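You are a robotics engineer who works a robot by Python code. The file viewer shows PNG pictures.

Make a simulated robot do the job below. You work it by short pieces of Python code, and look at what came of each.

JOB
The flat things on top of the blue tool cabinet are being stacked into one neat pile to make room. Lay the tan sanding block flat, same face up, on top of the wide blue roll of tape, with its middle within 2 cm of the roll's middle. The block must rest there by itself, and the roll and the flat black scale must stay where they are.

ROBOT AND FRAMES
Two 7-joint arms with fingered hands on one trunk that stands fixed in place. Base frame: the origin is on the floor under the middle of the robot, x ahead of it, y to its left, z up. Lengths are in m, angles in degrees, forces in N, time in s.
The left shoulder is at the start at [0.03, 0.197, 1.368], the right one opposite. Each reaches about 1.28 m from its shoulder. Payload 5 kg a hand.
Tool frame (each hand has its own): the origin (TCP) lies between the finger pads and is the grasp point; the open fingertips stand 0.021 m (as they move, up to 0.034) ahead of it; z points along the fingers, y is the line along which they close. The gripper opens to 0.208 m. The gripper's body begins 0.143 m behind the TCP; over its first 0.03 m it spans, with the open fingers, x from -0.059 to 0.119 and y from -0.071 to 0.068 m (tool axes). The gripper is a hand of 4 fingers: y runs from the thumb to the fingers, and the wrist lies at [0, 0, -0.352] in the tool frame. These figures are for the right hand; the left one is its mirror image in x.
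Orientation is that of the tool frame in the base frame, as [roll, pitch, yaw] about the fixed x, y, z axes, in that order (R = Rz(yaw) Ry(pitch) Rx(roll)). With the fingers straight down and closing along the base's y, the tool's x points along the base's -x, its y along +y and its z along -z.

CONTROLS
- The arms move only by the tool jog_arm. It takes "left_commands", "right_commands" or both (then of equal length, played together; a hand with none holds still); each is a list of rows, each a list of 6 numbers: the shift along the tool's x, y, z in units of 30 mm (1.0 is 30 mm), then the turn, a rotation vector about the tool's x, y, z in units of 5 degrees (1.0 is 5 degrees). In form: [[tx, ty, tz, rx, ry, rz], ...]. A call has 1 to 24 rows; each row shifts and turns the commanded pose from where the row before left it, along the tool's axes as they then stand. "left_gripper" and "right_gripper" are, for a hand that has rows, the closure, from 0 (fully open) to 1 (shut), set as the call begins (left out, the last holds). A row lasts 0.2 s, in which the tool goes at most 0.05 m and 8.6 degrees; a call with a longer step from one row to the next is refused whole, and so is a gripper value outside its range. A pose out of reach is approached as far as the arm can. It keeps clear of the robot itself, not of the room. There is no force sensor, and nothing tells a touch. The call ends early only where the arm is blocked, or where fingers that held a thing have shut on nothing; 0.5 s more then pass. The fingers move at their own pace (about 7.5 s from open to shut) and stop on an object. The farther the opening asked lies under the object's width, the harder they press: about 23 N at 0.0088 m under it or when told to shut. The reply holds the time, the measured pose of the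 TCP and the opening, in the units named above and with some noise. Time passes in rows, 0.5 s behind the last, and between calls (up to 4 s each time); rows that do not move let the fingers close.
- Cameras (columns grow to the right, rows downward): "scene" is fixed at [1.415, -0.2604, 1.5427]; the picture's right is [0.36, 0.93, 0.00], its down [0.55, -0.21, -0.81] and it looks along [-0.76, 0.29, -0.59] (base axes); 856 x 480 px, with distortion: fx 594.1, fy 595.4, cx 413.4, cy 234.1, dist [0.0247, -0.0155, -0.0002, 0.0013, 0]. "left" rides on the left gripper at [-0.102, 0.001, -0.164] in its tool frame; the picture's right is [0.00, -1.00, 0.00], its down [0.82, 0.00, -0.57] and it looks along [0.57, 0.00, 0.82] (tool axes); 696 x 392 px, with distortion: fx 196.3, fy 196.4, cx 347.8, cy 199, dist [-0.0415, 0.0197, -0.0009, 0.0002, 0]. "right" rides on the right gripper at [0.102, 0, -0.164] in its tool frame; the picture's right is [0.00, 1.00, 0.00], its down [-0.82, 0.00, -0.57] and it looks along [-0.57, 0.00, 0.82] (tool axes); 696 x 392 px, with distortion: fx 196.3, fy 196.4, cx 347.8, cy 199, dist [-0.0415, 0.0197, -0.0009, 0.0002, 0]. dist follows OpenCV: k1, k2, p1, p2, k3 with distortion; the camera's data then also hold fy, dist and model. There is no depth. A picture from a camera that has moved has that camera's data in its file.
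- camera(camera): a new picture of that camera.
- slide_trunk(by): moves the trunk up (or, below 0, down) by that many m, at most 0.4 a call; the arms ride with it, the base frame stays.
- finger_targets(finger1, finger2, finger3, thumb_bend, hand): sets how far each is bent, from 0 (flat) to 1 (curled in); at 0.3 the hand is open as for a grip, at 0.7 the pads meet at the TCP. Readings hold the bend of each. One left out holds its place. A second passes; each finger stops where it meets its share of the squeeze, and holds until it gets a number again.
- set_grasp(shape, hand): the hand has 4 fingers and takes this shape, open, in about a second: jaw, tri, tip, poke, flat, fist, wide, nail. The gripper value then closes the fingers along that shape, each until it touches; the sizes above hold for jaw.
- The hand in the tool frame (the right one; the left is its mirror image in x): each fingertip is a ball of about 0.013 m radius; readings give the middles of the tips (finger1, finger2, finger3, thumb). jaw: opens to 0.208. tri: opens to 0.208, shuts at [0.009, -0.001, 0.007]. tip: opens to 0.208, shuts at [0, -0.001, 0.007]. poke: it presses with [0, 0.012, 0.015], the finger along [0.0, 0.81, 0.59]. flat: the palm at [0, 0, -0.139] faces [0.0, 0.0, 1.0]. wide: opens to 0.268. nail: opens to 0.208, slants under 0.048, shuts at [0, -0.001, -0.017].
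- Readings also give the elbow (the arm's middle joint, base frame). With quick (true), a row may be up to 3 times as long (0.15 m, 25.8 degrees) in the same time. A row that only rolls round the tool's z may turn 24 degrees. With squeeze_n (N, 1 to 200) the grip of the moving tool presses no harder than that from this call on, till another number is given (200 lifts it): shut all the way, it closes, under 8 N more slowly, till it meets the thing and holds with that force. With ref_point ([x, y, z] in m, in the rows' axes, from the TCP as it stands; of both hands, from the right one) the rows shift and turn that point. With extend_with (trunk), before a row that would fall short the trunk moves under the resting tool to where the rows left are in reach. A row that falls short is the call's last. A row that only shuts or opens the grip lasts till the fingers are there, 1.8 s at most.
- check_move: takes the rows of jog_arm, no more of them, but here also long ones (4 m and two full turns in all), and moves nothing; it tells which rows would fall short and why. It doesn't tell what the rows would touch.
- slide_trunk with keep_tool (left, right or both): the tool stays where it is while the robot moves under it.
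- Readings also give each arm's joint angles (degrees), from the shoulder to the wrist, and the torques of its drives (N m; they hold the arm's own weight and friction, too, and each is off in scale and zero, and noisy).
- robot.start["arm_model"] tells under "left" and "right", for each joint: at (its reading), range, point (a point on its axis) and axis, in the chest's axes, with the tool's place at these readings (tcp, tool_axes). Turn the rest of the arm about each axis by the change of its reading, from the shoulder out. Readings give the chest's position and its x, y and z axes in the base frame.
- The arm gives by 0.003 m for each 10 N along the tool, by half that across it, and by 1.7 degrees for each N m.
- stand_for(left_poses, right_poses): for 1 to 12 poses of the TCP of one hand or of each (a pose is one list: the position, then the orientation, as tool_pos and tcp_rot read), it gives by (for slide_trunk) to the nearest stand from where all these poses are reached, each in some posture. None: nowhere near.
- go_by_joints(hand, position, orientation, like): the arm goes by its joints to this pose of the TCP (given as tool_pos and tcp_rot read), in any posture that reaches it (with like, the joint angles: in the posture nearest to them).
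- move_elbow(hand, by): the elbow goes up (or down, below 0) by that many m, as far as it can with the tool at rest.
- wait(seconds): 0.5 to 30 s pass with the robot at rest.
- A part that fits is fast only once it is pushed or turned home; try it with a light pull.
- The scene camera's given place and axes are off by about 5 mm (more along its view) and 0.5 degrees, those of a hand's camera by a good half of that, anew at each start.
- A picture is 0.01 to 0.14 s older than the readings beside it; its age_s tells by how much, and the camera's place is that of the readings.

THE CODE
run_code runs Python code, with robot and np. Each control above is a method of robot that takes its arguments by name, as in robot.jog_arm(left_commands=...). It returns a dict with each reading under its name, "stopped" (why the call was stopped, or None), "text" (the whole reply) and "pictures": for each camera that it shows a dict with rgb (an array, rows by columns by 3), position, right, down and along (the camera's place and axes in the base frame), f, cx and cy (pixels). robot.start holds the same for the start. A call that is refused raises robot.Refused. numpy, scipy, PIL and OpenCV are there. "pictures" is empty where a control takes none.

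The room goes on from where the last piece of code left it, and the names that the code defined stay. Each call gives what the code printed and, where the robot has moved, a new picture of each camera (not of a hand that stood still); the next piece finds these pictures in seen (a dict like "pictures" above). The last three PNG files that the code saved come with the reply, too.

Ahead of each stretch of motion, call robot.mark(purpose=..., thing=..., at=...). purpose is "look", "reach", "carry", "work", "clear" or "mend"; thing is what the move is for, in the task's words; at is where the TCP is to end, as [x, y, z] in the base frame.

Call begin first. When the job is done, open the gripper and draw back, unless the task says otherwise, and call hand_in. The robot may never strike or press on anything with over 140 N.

Request:
begin()

```text
The code runs in /workdir/runs/start0.
clock: 0.0
left_tool_pos: [0.7004, 0.347, 1.1604]
left_tcp_rot: [180.0, 0.0, 180.0]
left_grip_width: 0.2078
left_shape: jaw
left_bend: [0.3, 0.3, 0.3, 0.3]
left_fingertips: [[-0.0376, 0.117, 0.0079], [-0.0007, 0.1166, 0.0077], [0.0375, 0.1176, 0.0075], [-0.0006, -0.1197, 0.0062]]
left_joint angles: [-3.1, 30.5, -14.9, 93.1, -15.1, 54.6, 88.9]
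left_joint torques: [-17.69, -39.35, 3.41, -16.71, -0.18, -0.31, -0.02]
left_elbow: [0.3098, 0.3281, 1.7357]
right_tool_pos: [0.714, -0.238, 1.2221]
right_tcp_rot: [180.0, 0.0, -179.9]
right_grip_width: 0.2079
right_shape: jaw
right_bend: [0.3, 0.3, 0.3, 0.3]
right_fingertips: [[0.0373, 0.1159, 0.0093], [0.0003, 0.1162, 0.0097], [-0.0368, 0.1155, 0.0093], [0.0001, -0.1186, 0.006]]
right_joint angles: [-3.7, 29.7, -1.2, 90.2, -22.0, 62.6, -76.8]
right_joint torques: [-17.82, -40.93, 8.22, -16.3, 0.38, -0.06, 0.0]
right_elbow: [0.3045, -0.3128, 1.7433]
trunk travel left (down, up): [-0.221, 0.269]
chest position: [0.0068, 0.0008, 1.366]
chest axes: [[1.0, 0.0002, -0.0042], [-0.0002, 1.0, -0.0003], [0.0042, 0.0003, 1.0]]
at 0 s; pictures: scene, right, left
```

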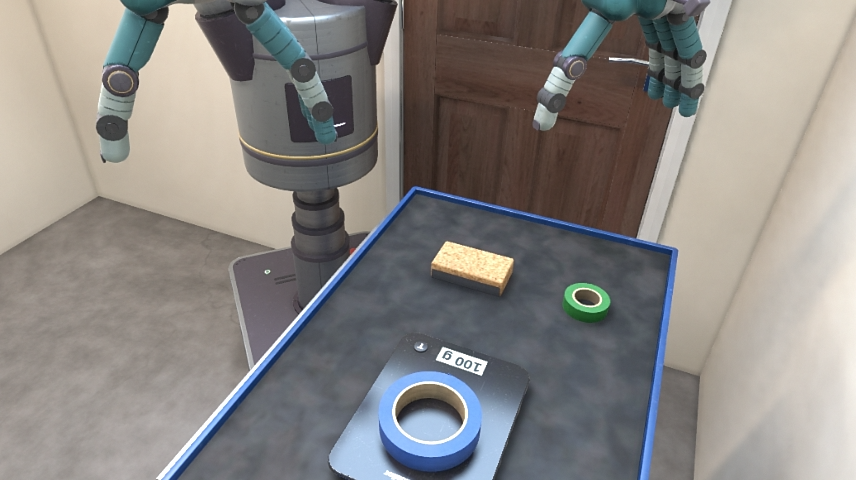

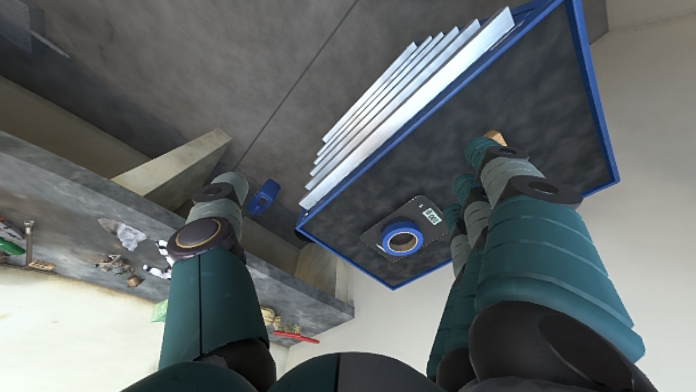

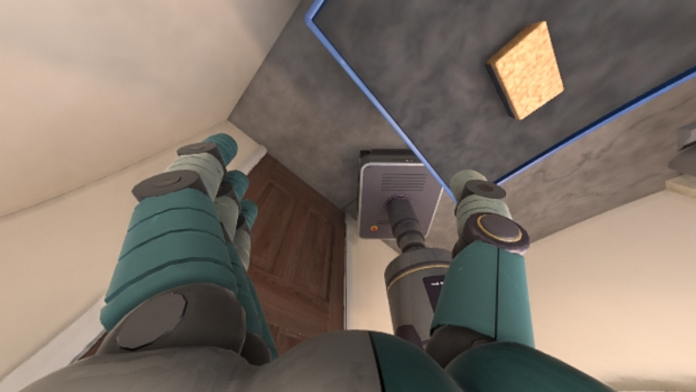

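```python
import cv2, json
from PIL import Image
S=robot.start
print(S.keys())
for k,v in S['pictures'].items():
    print(k,{a:b for a,b in v.items() if a!='rgb'})
print(json.dumps(S['arm_model'],default=str))
P0=S['pictures']
def crop(p,box,s,name):
    im=Image.fromarray(p['rgb']).crop(box); im=im.resize((im.width*s,im.height*s),Image.BICUBIC); im.save(name)
crop(P0['scene'],(410,220,630,340),6,'a.png')
crop(P0['scene'],(310,320,550,480),5,'b.png')
crop(P0['left'],(460,0,600,140),7,'c.png')
```

```text
dict_keys(['stopped', 'text', 'clock', 'left_tool_pos', 'left_tcp_rot', 'left_grip_width', 'left_shape', 'left_bend', 'left_fingertips', 'left_joint angles', 'left_joint torques', 'left_elbow', 'right_tool_pos', 'right_tcp_rot', 'right_grip_width', 'right_shape', 'right_bend', 'right_fingertips', 'right_joint angles', 'right_joint torques', 'right_elbow', 'trunk travel left (down, up)', 'chest position', 'chest axes', 'pictures', 'arm_model'])
scene {'position': array([ 1.415 , -0.2604,  1.5427]), 'right': array([0.3633, 0.9317, 0.    ]), 'down': array([ 0.5452, -0.2126, -0.8109]), 'along': array([-0.7555,  0.2946, -0.5852]), 'f': 594.1, 'cx': 413.4, 'cy': 234.1, 'fy': 595.4, 'dist': array([ 0.0247, -0.0155, -0.0002,  0.0013,  0.    ]), 'model': 'radial', 'age_s': 0.109}
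right {'position': array([ 0.6126, -0.2366,  1.386 ]), 'right': array([4.2e-03, 1.0e+00, 8.0e-04]), 'down': array([ 0.8216, -0.0038,  0.5701]), 'along': array([ 0.5701, -0.0017, -0.8216]), 'f': 196.3, 'cx': 347.8, 'cy': 199.0, 'fy': 196.4, 'dist': array([-0.0415,  0.0197, -0.0009,  0.0002,  0.    ]), 'model': 'radial', 'age_s': 0.1}
left {'position': array([0.8018, 0.3481, 1.3232]), 'right': array([ 5.8e-03, -1.0e+00,  5.0e-04]), 'down': array([-0.8202, -0.0045,  0.5721]), 'along': array([-0.572 , -0.0037, -0.8202]), 'f': 196.3, 'cx': 347.8, 'cy': 199.0, 'fy': 196.4, 'dist': array([-0.0415,  0.0197, -0.0009,  0.0002,  0.    ]), 'model': 'radial', 'age_s': 0.105}
{"left": {"at": [-3.1, 30.49, -14.87, 93.1, -15.08, 54.61, 88.91], "range": [[-129.0, 129.0], [-84.0, 118.0], [-147.0, 147.0], [2.0, 147.0], [-164.0, 164.0], [-115.0, 115.0], [-172.0, 172.0]], "point": [[0.0249, 0.1354, -0.1653], [0.0242, 0.1964, 0.0019], [0.0965, 0.2351, 0.1197], [0.3015, 0.3266, 0.3719], [0.4409, 0.3405, 0.325], [0.6869, 0.3453, 0.153], [0.6875, 0.3453, 0.083]], "axis": [[-0.0039, 0.3426, 0.9395], [0.0556, 0.9381, -0.3419], [-0.5031, -0.2694, -0.8211], [-0.1677, 0.9625, -0.2131], [-0.8194, -0.0158, 0.573], [-0.0192, 0.9998, 0.0002], [-0.0074, -0.0003, 1.0]], "slides": [false, false, false, false, false, false, false], "tcp": [0.6895, 0.3454, -0.1992], "tool_axes": [[-1.0, -0.0001, -0.0074], [-0.0001, 1.0, 0.0003], [0.0074, 0.0003, -1.0]]}, "right": {"at": [-3.71, 29.73, -1.23, 90.19, -22.02, 62.64, -76.76], "range": [[-129.0, 129.0], [-84.0, 118.0], [-147.0, 147.0], [2.0, 147.0], [-164.0, 164.0], [-115.0, 115.0], [-172.0, 172.0]], "point": [[0.0249, -0.1362, -0.1654], [0.0242, -0.1973, 0.0018], [0.0948, -0.2358, 0.1207], [0.2968, -0.3168, 0.3788], [0.4408, -0.2995, 0.3504], [0.7014, -0.2384, 0.2144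], [0.702, -0.2384, 0.1444]], "axis": [[0.0039, 0.3432, -0.9393], [-0.0661, 0.9373, 0.3422], [0.4914, -0.2679, 0.8287], [-0.0474, 0.9419, 0.3326], [0.868, 0.2037, -0.453], [-0.2293, 0.9734, -0.0017], [0.0077, 0.0, -1.0]], "slides": [false, false, false, false, false, false, false], "tcp": [0.7041, -0.2383, -0.1377], "tool_axes": [[-1.0, -0.0003, -0.0077], [-0.0003, 1.0, 0.0], [0.0077, 0.0, -1.0]]}}
at 0 s; pictures: a.png, b.png, c.png
```

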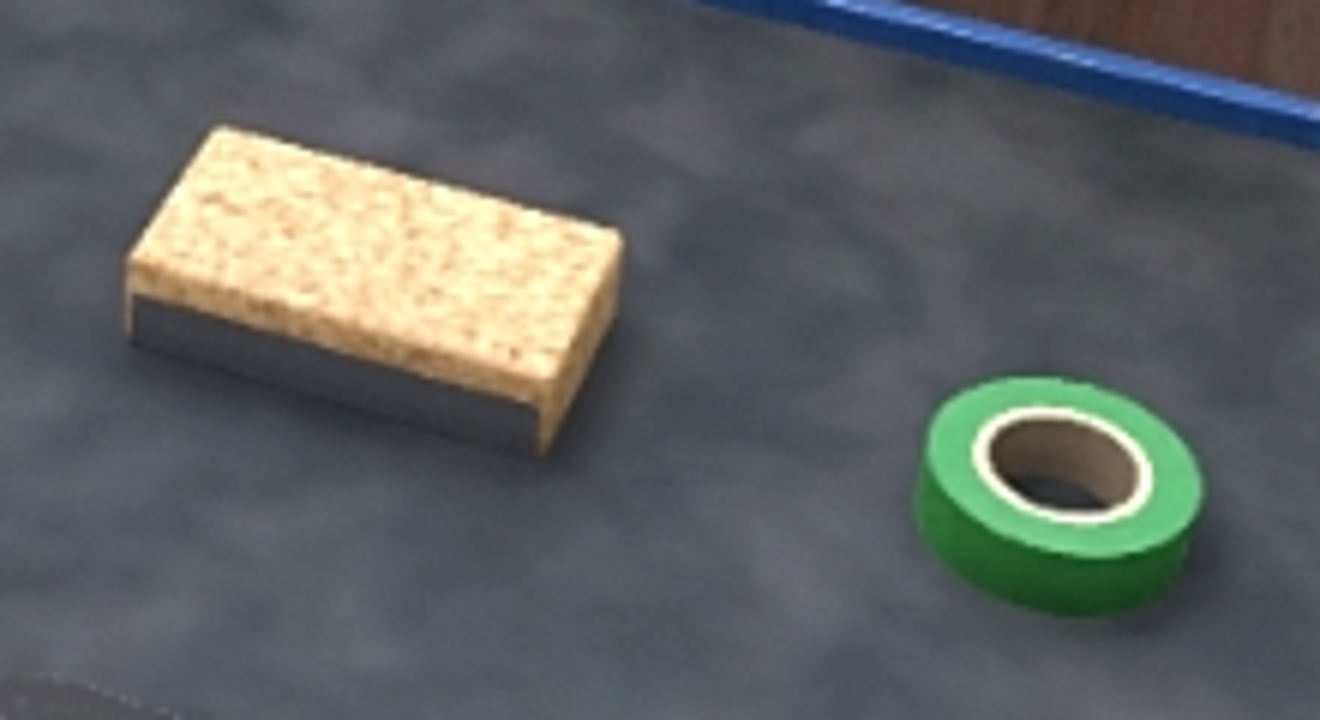

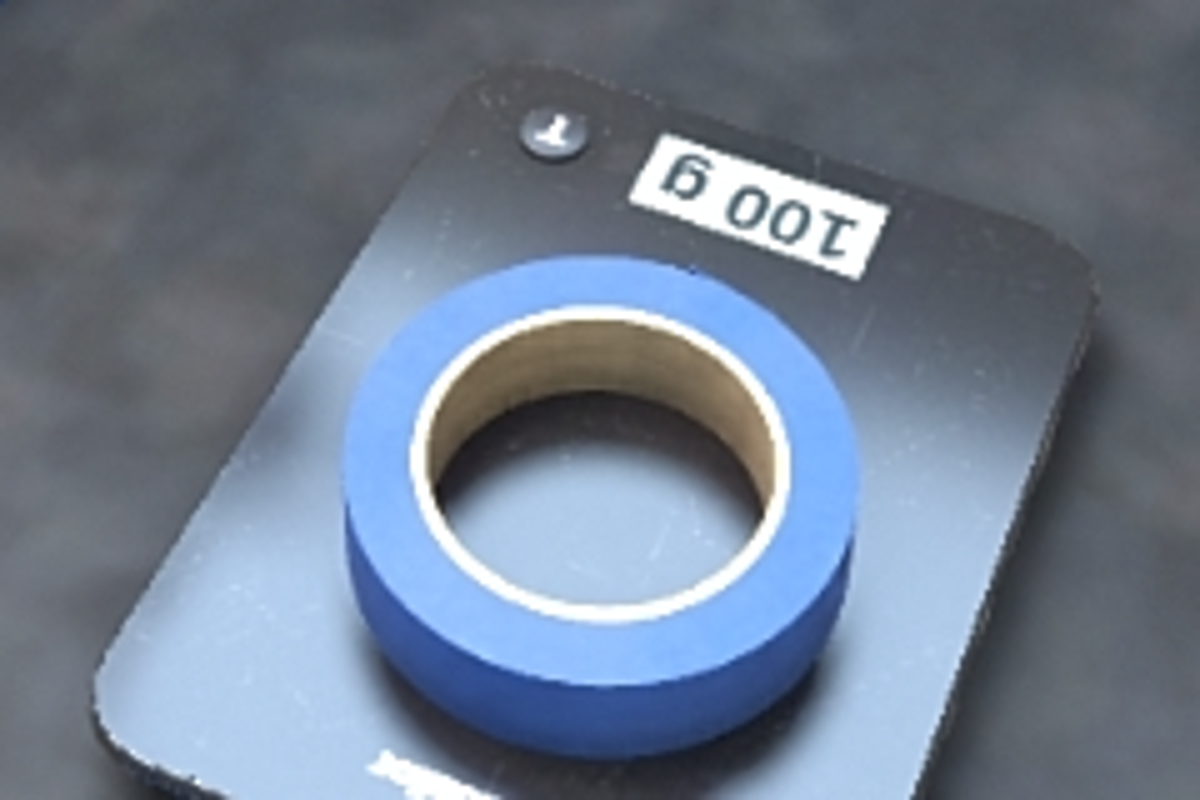

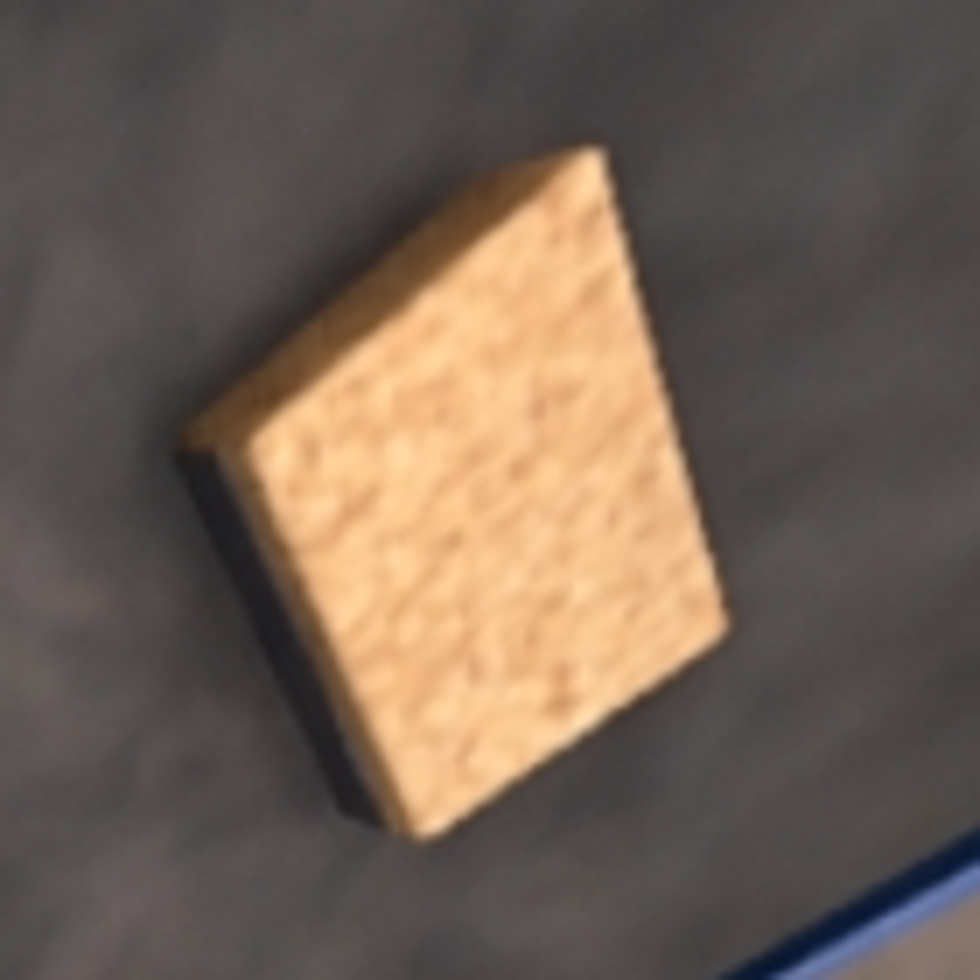

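```python
def K(p): return np.array([[p['f'],0,p['cx']],[0,p.get('fy',p['f']),p['cy']],[0,0,1.]])
def Rc(p):
    R=np.array([p['right'],p['down'],p['along']],float); U,_,V=np.linalg.svd(R); return U@V
def ray(p,uv):
    n=cv2.undistortPointsIter(np.array([[uv]],float),K(p),np.array(p['dist'],float),None,None,(3,100,1e-10))[0,0]
    d=Rc(p).T@np.array([n[0],n[1],1]); return np.array(p['position'],float),d/np.linalg.norm(d)
def proj(p,X):
    X=np.atleast_2d(np.array(X,float)); c=(X-np.array(p['position']))@Rc(p).T
    return cv2.projectPoints(c,np.zeros(3),np.zeros(3),K(p),np.array(p['dist'],float))[0][:,0]
def tri(*obs):
    A=np.zeros((3,3));b=np.zeros(3);rs=[ray(p,uv) for p,uv in obs]
    for o,d in rs:
        M=np.eye(3)-np.outer(d,d);A+=M;b+=M@o
    X=np.linalg.solve(A,b)
    return X,[np.linalg.norm(np.cross(X-o,d)) for o,d in rs]
def onz(p,uv,z):
    o,d=ray(p,uv); return o+d*(z-o[2])/d[2]
def un(uv,org,s): return (org[0]+(uv[0]+.5)/s-.5, org[1]+(uv[1]+.5)/s-.5)
np.set_printoptions(precision=4,suppress=True)
sc=[un(u,(410,220),6) for u in [(218,123),(627,230),(553,381),(125,258)]]
lc=[un(u,(460,0),7) for u in [(420,845),(248,437),(603,143),(732,628)]]
Cs=[]
for a,b in zip(sc,lc):
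    X,e=tri((P0['scene'],a),(P0['left'],b));Cs.append(X);print(X,e)
Cs=np.array(Cs);print(Cs.mean(0),[np.linalg.norm(Cs[i]-Cs[(i+1)%4]) for i in range(4)])
print('cab corner',tri((P0['scene'],(415.5,187.5)),(P0['left'],(458,207))),tri((P0['scene'],(676.5,249)),(P0['left'],(307,19)),(P0['right'],(619,181))))
crop(P0['right'],(350,185,460,275),10,'a.png')
crop(P0['right'],(440,100,640,220),6,'b.png')
```

```text
[0.7281 0.062  0.9855] [np.float64(0.0008785678049791462), np.float64(0.0008785678049792509)]
[0.8073 0.139  0.9861] [np.float64(0.0016715933623016213), np.float64(0.0016715933623014032)]
[0.8501 0.0945 0.9845] [np.float64(0.0023923438734934966), np.float64(0.0023923438734938366)]
[0.7721 0.0175 0.9852] [np.float64(0.00040121903850632695), np.float64(0.00040121903850631784)]
[0.7894 0.0782 0.9853] [np.float64(0.11043244192430418), np.float64(0.06176272012978855), np.float64(0.10961686122927275), np.float64(0.06254402495350408)]
cab corner (array([0.5289, 0.0893, 0.9626]), [np.float64(6.746138901719419e-05), np.float64(6.74613890172121e-05)]) (array([0.853 , 0.4092, 0.9696]), [np.float64(0.008032127908010278), np.float64(0.00554638870980182), np.float64(0.01029282607213234)])
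at 0 s; pictures: a.png, b.png
```

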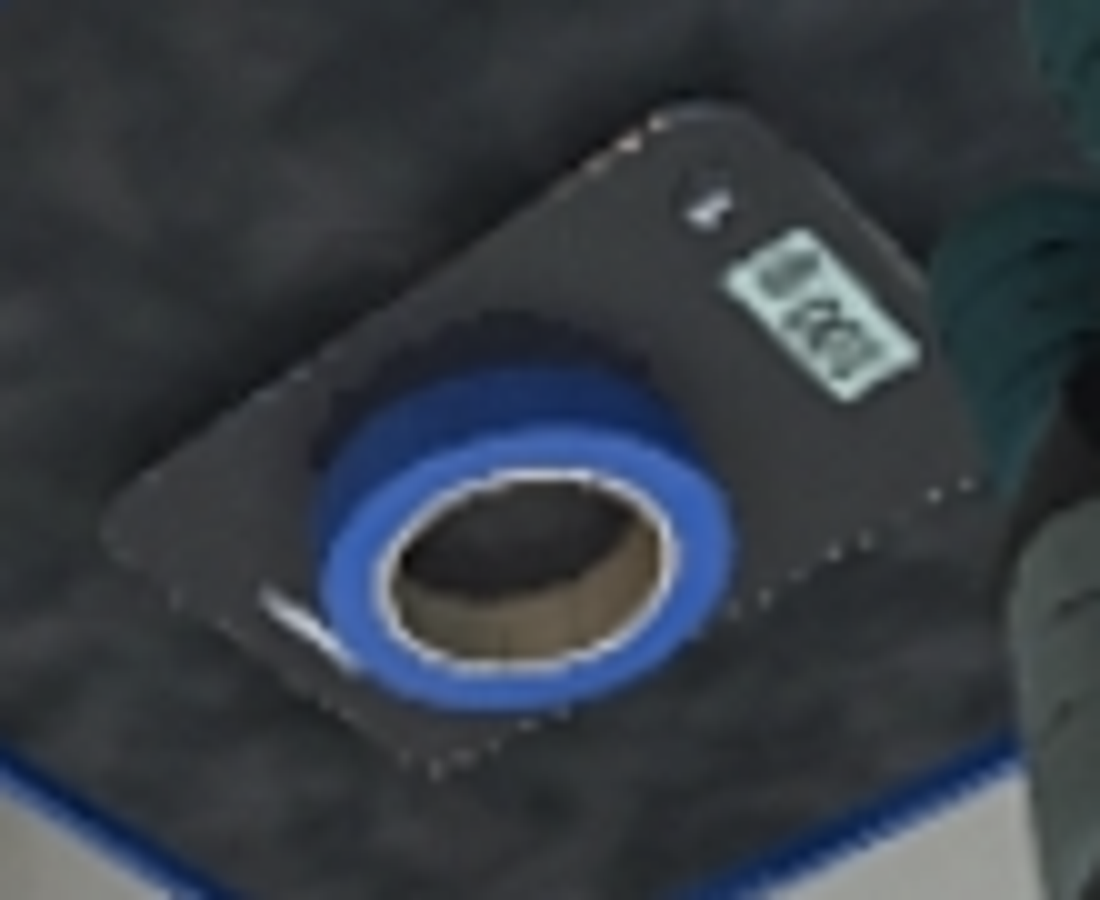

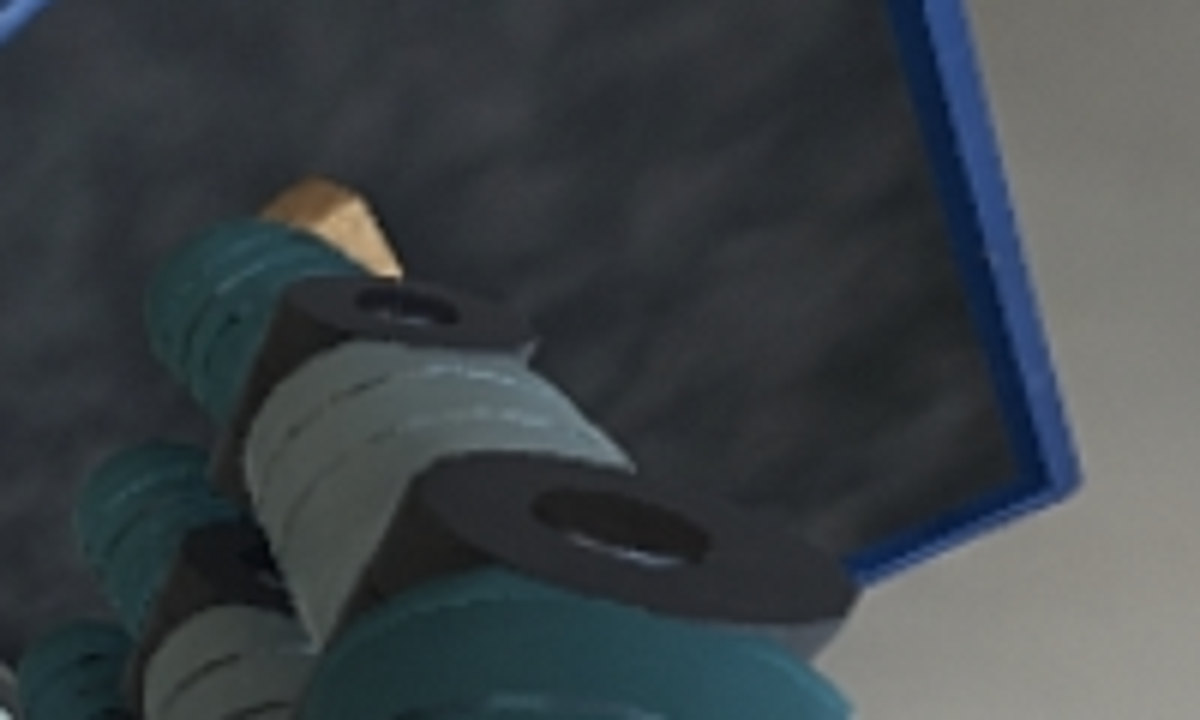

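```python
from scipy.optimize import least_squares
from scipy.ndimage import map_coordinates
def ridge(p,c,a,b,n=48):
    # bright cardboard rim along rays from c
    g=p['rgb'].astype(float)[:,:,0]; out=[]
    for t in np.linspace(0,2*np.pi,n,endpoint=False):
        s=np.linspace(.8,1.2,81); x=c[0]+s*a*np.cos(t); y=c[1]+s*b*np.sin(t)
        v=map_coordinates(g,[y,x],order=3); i=v.argmax(); out.append((x[i],y[i]))
    return np.array(out)
rs=ridge(P0['scene'],un((601,463),(310,320),5),36.6,30)
rr=ridge(P0['right'],un((527,570),(350,185),10),14.3,9.6)
def res(x):
    r=[]
    for p,pts in((P0['scene'],rs),(P0['right'],rr)):
        for uv in pts:
            X=onz(p,uv,x[2]); r.append(np.linalg.norm(X[:2]-x[:2])-x[3])
    return r
f=least_squares(res,[1,-.1,1,.04],loss='soft_l1',f_scale=.001);print(f.x,np.std(f.fun))
roll=f.x
for z in (.99,1.0,1.01,1.02):
  for p,pts in((P0['scene'],rs),(P0['right'],rr)):
    Q=np.array([onz(p,uv,z)[:2] for uv in pts]); g=least_squares(lambda x:np.linalg.norm(Q-x[:2],axis=1)-x[2],[1,-.1,.04]);print(z,g.x,np.std(g.fun))
# outer radius
for u in [(343,470),(860,480),(600,254),(610,686)]:
    print(np.linalg.norm(onz(P0['scene'],un(u,(310,320),5),roll[2])[:2]-roll[:2]))
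# display corners
for a,b in zip([(664,133),(890,208),(862,280),(628,201)],[(802,226),(922,352),(848,403),(722,278)]):
    print('disp',tri((P0['scene'],un(a,(310,320),5)),(P0['right'],un(b,(350,185),10))))
def zbelow(p,uv,X):
    o,d=ray(p,uv); t=((X[:2]-o[:2])@d[:2])/(d[:2]@d[:2]); return o+t*d
print(zbelow(P0['scene'],un((543,458),(410,220),6),onz(P0['scene'],sc[2],.985)))
print(zbelow(P0['scene'],un((129,343),(410,220),6),onz(P0['scene'],sc[3],.985)))
print(zbelow(P0['left'],un((175,440),(460,0),7),onz(P0['left'],lc[1],.985)))
print('green',onz(P0['scene'],un((1062,463),(410,220),6),.977))
print('A right',tri((P0['scene'],sc[0]),(P0['left'],lc[0]),(P0['right'],un((357,195),(440,100),6))))
```

```text
[ 1.0306 -0.0876  0.9999  0.0403] 0.0027986676740799203
0.99 [ 1.0238 -0.0883  0.0407] 0.0005118160152485058
0.99 [ 1.0409 -0.0797  0.0413] 0.0005498532664877452
1.0 [ 1.0308 -0.0914  0.0399] 0.0005025557291032658
1.0 [ 1.0301 -0.0837  0.0403] 0.0005359680829905933
1.01 [ 1.0379 -0.0945  0.0392] 0.0004932954429579858
1.01 [ 1.0193 -0.0876  0.0392] 0.0005220828994934229
1.02 [ 1.045  -0.0976  0.0384] 0.0004840351568127276
1.02 [ 1.0084 -0.0916  0.0382] 0.0005081977159962515
0.060369123926215094
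0.053871234515017054
0.056027121901323196
0.0585668795567451
disp (array([ 0.9243, -0.0252,  0.9748]), [np.float64(0.003916458960433924), np.float64(0.003916458960433848)])
disp (array([0.968 , 0.0182, 0.9748]), [np.float64(0.004410384082894987), np.float64(0.004410384082894803)])
disp (array([0.9864, 0.0015, 0.9751]), [np.float64(0.0048877813811442645), np.float64(0.0048877813811441535)])
disp (array([ 0.942 , -0.0427,  0.9743]), [np.float64(0.004043724688354366), np.float64(0.0040437246883543825)])
[0.8529 0.0948 0.9604]
[0.7729 0.019  0.9574]
[0.8058 0.137  0.9596]
green [0.9147 0.1978 0.977 ]
A right (array([0.7271, 0.065 , 0.9878]), [np.float64(0.004076545311656757), np.float64(0.001796365746303273), np.float64(0.00484657152139118)])
at 0 s; pictures: none, as the robot has not moved
```

```python
from scipy.spatial.transform import Rotation as Rot, Slerp
def pose(r,h='right'): return np.array(r[h+'_tool_pos']),Rot.from_euler('xyz',r[h+'_tcp_rot'],degrees=True)
def Rg(yaw,tilt): return Rot.from_euler('z',yaw,degrees=True)*Rot.from_euler('y',-tilt,degrees=True)*Rot.from_euler('xyz',[180,0,180],degrees=True)
def rows(p,R,ps):
    out=[]
    for q,Q in ps:
        out.append([float(v) for v in np.r_[R.inv().apply(q-p)/.03,(R.inv()*Q).as_rotvec(degrees=True)/5]]);p,R=q,Q
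    return out
def ease(n): 
    t=np.arange(1,n+1)/n; return t*t*(3-2*t)
def bez(pts,s):
    pts=[np.array(p,float) for p in pts]
    while len(pts)>1: pts=[a*(1-s)+b*s for a,b in zip(pts[:-1],pts[1:])]
    return pts[0]
def path(pts,R0,R1,n):
    sl=Slerp([0,1],Rot.concatenate([R0,R1])); return [(bez(pts,s),sl(min(s,1))) for s in ease(n)]
ax=(Cs[1]-Cs[0])+(Cs[2]-Cs[3]); yaw=np.degrees(np.arctan2(ax[1],ax[0]));print(yaw)
RG=Rg(yaw,25); zt=RG.apply([0,0,1]);print(RG.as_matrix(),RG.as_euler('xyz',degrees=True))
bc=Cs.mean(0)
G=np.array([bc[0],bc[1],.975])-.018*zt
PRE=G-.065*zt
PL=np.array([roll[0],roll[1],1.017])-.018*zt
p0,R0=pose(S)
print(G,PRE,PL)
print(robot.check_move(right_commands=rows(p0,R0,[(PRE,RG),(G,RG),(G+[0,0,.07],RG),(PL+[0,0,.03],RG),(PL,RG),(PL-.1*zt,RG)]))['text'])
```

```text
44.44423382104422
[[-0.647  -0.7002  0.3017]
 [-0.6346  0.7139  0.2959]
 [-0.4226  0.     -0.9063]] [ 180.       25.     -135.5558]
[0.784  0.0729 0.9913] [0.7643 0.0537 1.0502] [ 1.0251 -0.0929  1.0333]
every row is in reach
right fingertips at the last pose, as now bent (base frame): [[0.892, -0.061, 1.101], [0.916, -0.037, 1.117], [0.94, -0.014, 1.132], [1.079, -0.206, 1.119]]
at 0 s; pictures: scene
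```

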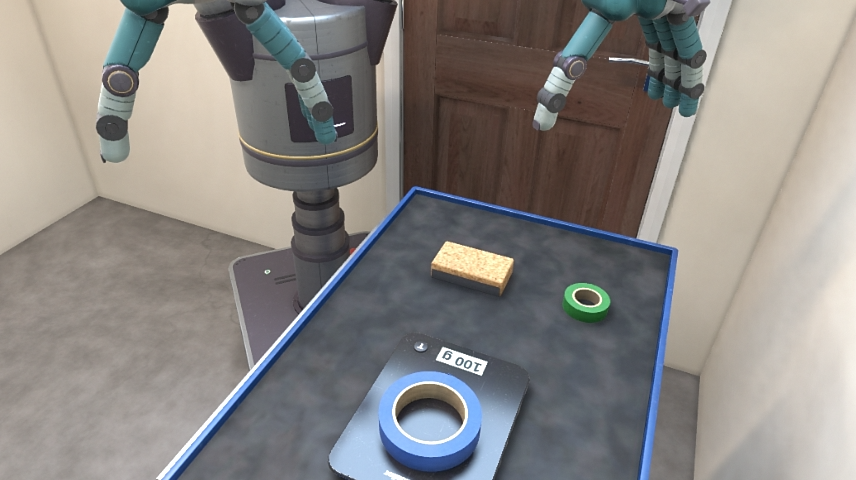

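```python
robot.mark(purpose="reach",thing="tan sanding block",at=[float(v) for v in G])
r=robot.set_grasp(shape="tip",hand="right");print(r['text'])
p0,R0=pose(r)
pth=path([p0,PRE-.07*zt+[0,-.03,0],PRE],R0,RG,18)
pl,Rl=pose(r,'left')
Lpts=np.array([pl+Rl.apply(np.array([0,-.119,.006])*(1-s)+np.array([0,-.075,-.14])*s) for s in np.linspace(0,1,8)])
for q,Q in pth+[(G,RG)]:
    T=q+Q.apply(np.array(r['right_fingertips']))
    print(q,np.linalg.norm(T[:,None]-Lpts[None],axis=2).min().round(3),T[:,2].min().round(3))
print(np.linalg.norm(np.array(rows(p0,R0,pth))[:,:3],axis=1).max()*.03)
```

```text
clock: 0.9
left_tool_pos: [0.7002, 0.3467, 1.1606]
left_tcp_rot: [180.0, 0.0, 180.0]
left_grip_width: 0.2078
left_shape: jaw
left_bend: [0.3, 0.3, 0.3, 0.3]
left_fingertips: [[-0.0376, 0.117, 0.0079], [-0.0007, 0.1166, 0.0077], [0.0375, 0.1176, 0.0075], [-0.0006, -0.1197, 0.0062]]
left_joint angles: [-3.1, 30.5, -14.9, 93.0, -15.0, 54.7, 88.9]
left_joint torques: [-18.1, -40.43, 3.8, -17.66, -0.16, -0.28, -0.02]
left_elbow: [0.3098, 0.3281, 1.7357]
right_tool_pos: [0.7139, -0.2383, 1.2225]
right_tcp_rot: [180.0, -0.1, -179.9]
right_grip_width: 0.2079
right_shape: tip
right_bend: [0.01, 0.3, 0.0, 0.22]
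right_fingertips: [[0.0369, 0.162, -0.0178], [0.0003, 0.1162, 0.0097], [-0.0366, 0.1622, -0.018], [0.0, -0.12, 0.0063]]
right_joint angles: [-3.7, 29.7, -1.2, 90.1, -22.0, 62.8, -76.8]
right_joint torques: [-18.41, -40.72, 8.54, -16.25, 0.35, -0.14, 0.07]
right_elbow: [0.3045, -0.3128, 1.7433]
trunk travel left (down, up): [-0.221, 0.269]
chest position: [0.0066, 0.0008, 1.366]
chest axes: [[1.0, 0.0, -0.0042], [0.0, 1.0, -0.0003], [0.0042, 0.0003, 1.0]]
[ 0.7144 -0.234   1.2206] 0.313 1.211
[ 0.7159 -0.222   1.2151] 0.301 1.206
[ 0.7182 -0.2036  1.2066] 0.281 1.198
[ 0.7212 -0.1804  1.1958] 0.255 1.187
[ 0.7247 -0.1541  1.1831] 0.226 1.174
[ 0.7286 -0.126   1.1691] 0.196 1.159
[ 0.7327 -0.0977  1.1545] 0.165 1.144
[ 0.7369 -0.0702  1.1396] 0.137 1.128
[ 0.7412 -0.0447  1.125 ] 0.112 1.114
[ 0.7453 -0.0218  1.111 ] 0.092 1.1
[ 0.7492 -0.0019  1.098 ] 0.078 1.087
[0.7528 0.0146 1.0862] 0.072 1.076
[0.7561 0.0278 1.0758] 0.072 1.067
[0.7589 0.0378 1.067 ] 0.075 1.059
[0.7612 0.0451 1.0599] 0.08 1.052
[0.7629 0.05   1.0546] 0.084 1.046
[0.764  0.0528 1.0514] 0.088 1.043
[0.7643 0.0537 1.0502] 0.089 1.041
[0.784  0.0729 0.9913] 0.134 0.982
0.032177400072107315
at 1 s; pictures: scene
```

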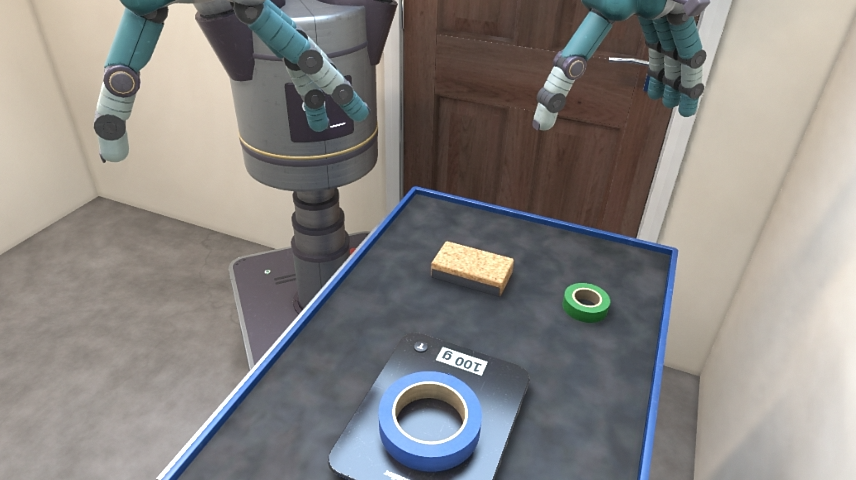

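```python
def show(r):
    print(r['stopped'],{k:v for k,v in r.items() if k.startswith('right_') or k in('clock','chest position')})
r=robot.jog_arm(right_commands=rows(p0,R0,pth),right_gripper=0.55,squeeze_n=14);show(r)
```

```text
None {'clock': 5.8, 'right_tool_pos': [0.7651, 0.0536, 1.0504], 'right_tcp_rot': [-180.0, 24.9, -135.7], 'right_grip_width': 0.0932, 'right_shape': 'tip', 'right_bend': [0.0, 0.52, 0.0, 0.52], 'right_fingertips': [[0.0365, 0.1642, -0.0199], [0.0006, 0.0589, 0.0079], [-0.0378, 0.1609, -0.0173], [0.0, -0.0641, 0.0057]], 'right_joint angles': [-6.0, 45.3, 8.7, 103.1, -38.7, 18.4, -90.9], 'right_joint torques': [-18.98, -43.98, 12.46, -12.5, 0.42, -2.25, 0.14], 'right_elbow': [0.3989, -0.259, 1.6715], 'chest position': [0.0054, 0.0009, 1.366]}
at 6 s; pictures: scene, right
```

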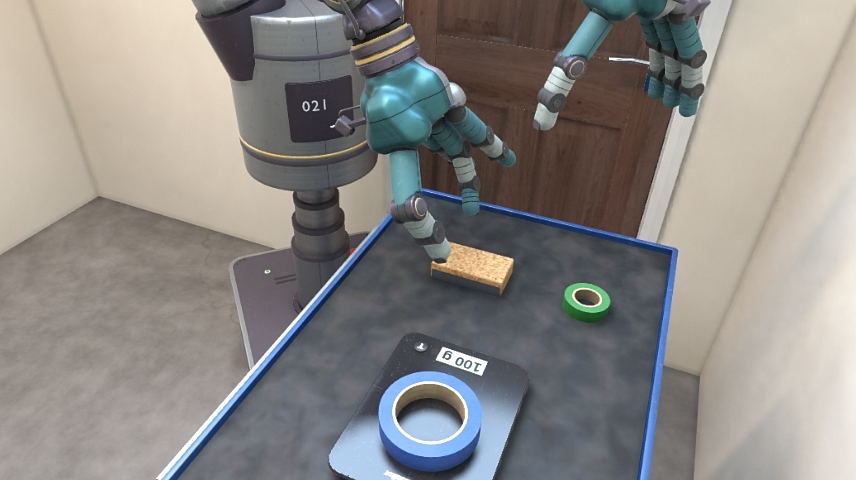

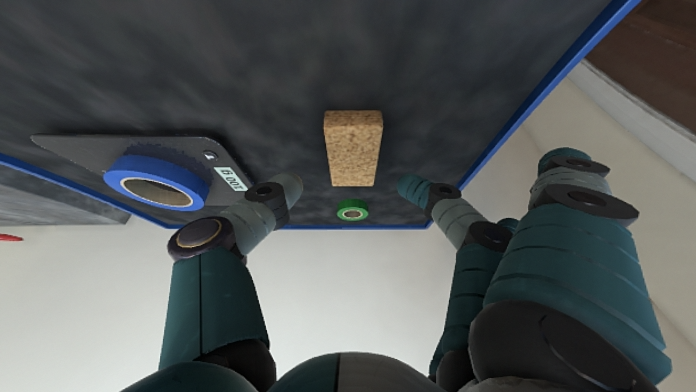

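```python
P1=dict(seen)
print({a:b for a,b in P1['right'].items() if a!='rgb'})
def over(p,box,s,name,pts=()):
    im=Image.fromarray(p['rgb']).crop(box); im=np.array(im.resize((im.width*s,im.height*s),Image.BICUBIC))
    for X in pts:
        u=proj(p,X)[0]; cv2.circle(im,(int((u[0]-box[0]+.5)*s),int((u[1]-box[1]+.5)*s)),3,(255,0,0),-1)
    Image.fromarray(im).save(name)
Bs=Cs.copy();Bs[:,2]=.959
over(P1['right'],(300,100,410,230),8,'a.png',list(Cs)+list(Bs))
ring=lambda c,R,z:[np.array([c[0]+R*np.cos(t),c[1]+R*np.sin(t),z]) for t in np.linspace(0,6.283,24)]
over(P1['right'],(90,130,260,220),8,'b.png',ring(roll,roll[3],roll[2]))
p1,R1=pose(r)
over(P1['scene'],(380,130,540,310),6,'c.png',p1+R1.apply(np.array(r['right_fingertips'])))
```

```text
{'position': array([ 0.6504, -0.0585,  1.1559]), 'right': array([-0.6962,  0.7179,  0.0011]), 'down': array([0.3607, 0.3484, 0.8652]), 'along': array([ 0.6207,  0.6027, -0.5014]), 'f': 196.3, 'cx': 347.8, 'cy': 199.0, 'fy': 196.4, 'dist': array([-0.0415,  0.0197, -0.0009,  0.0002,  0.    ]), 'model': 'radial', 'age_s': 0.118}
at 6 s; pictures: a.png, b.png, c.png
```

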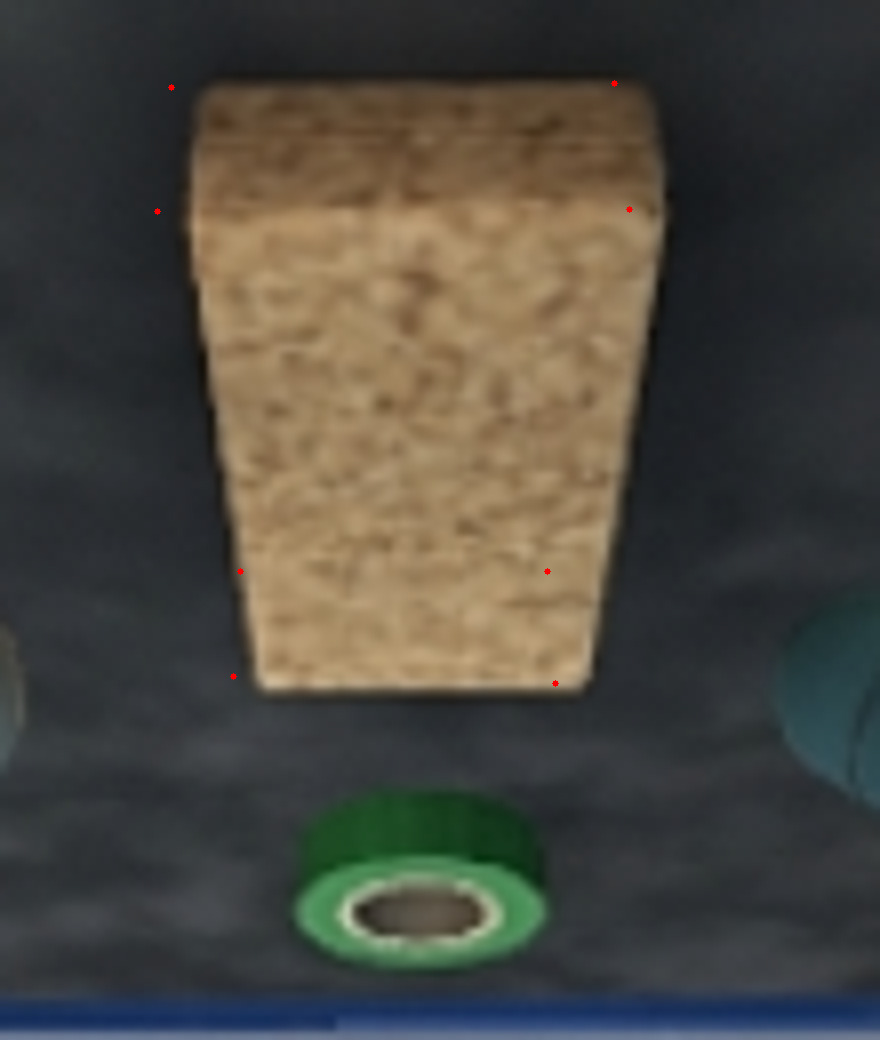

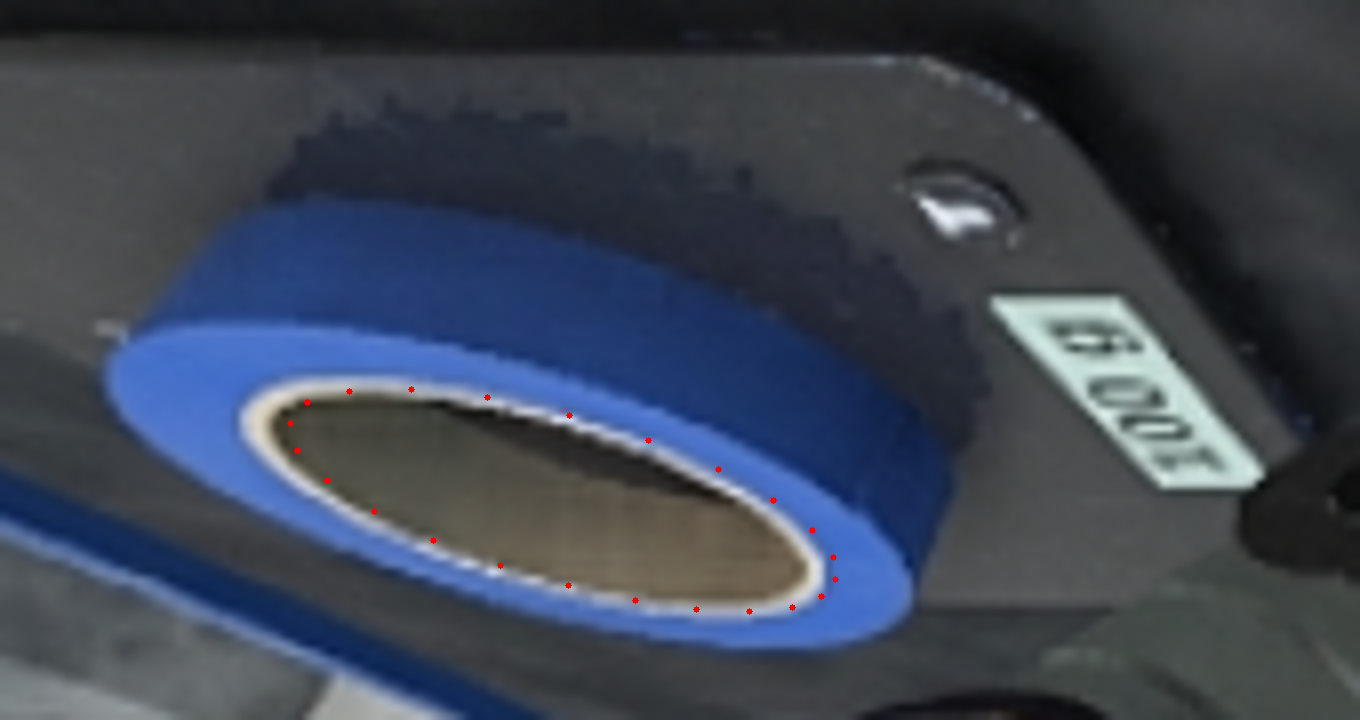

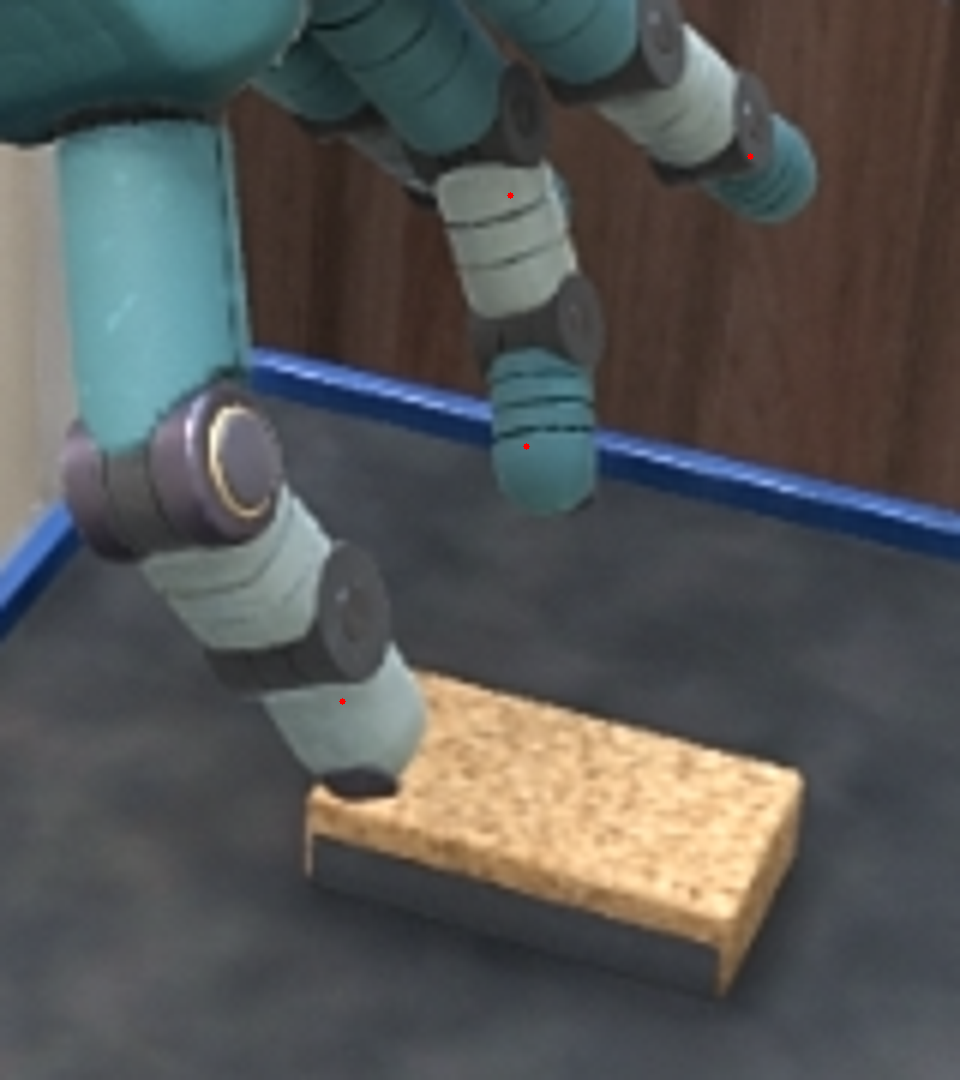

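```python
def tips(r,h='right'):
    p,R=pose(r,h); return p+R.apply(np.array(r[h+'_fingertips']))
r1=r
over(P1['right'],(250,155,450,225),7,'a.png',tips(r1))
over(P0['scene'],(520,70,720,140),7,'b.png',tips(S,'left'))
over(P0['scene'],(80,95,360,175),5,'c.png',tips(S))
```

```text
at 6 s; pictures: a.png, b.png, c.png
```

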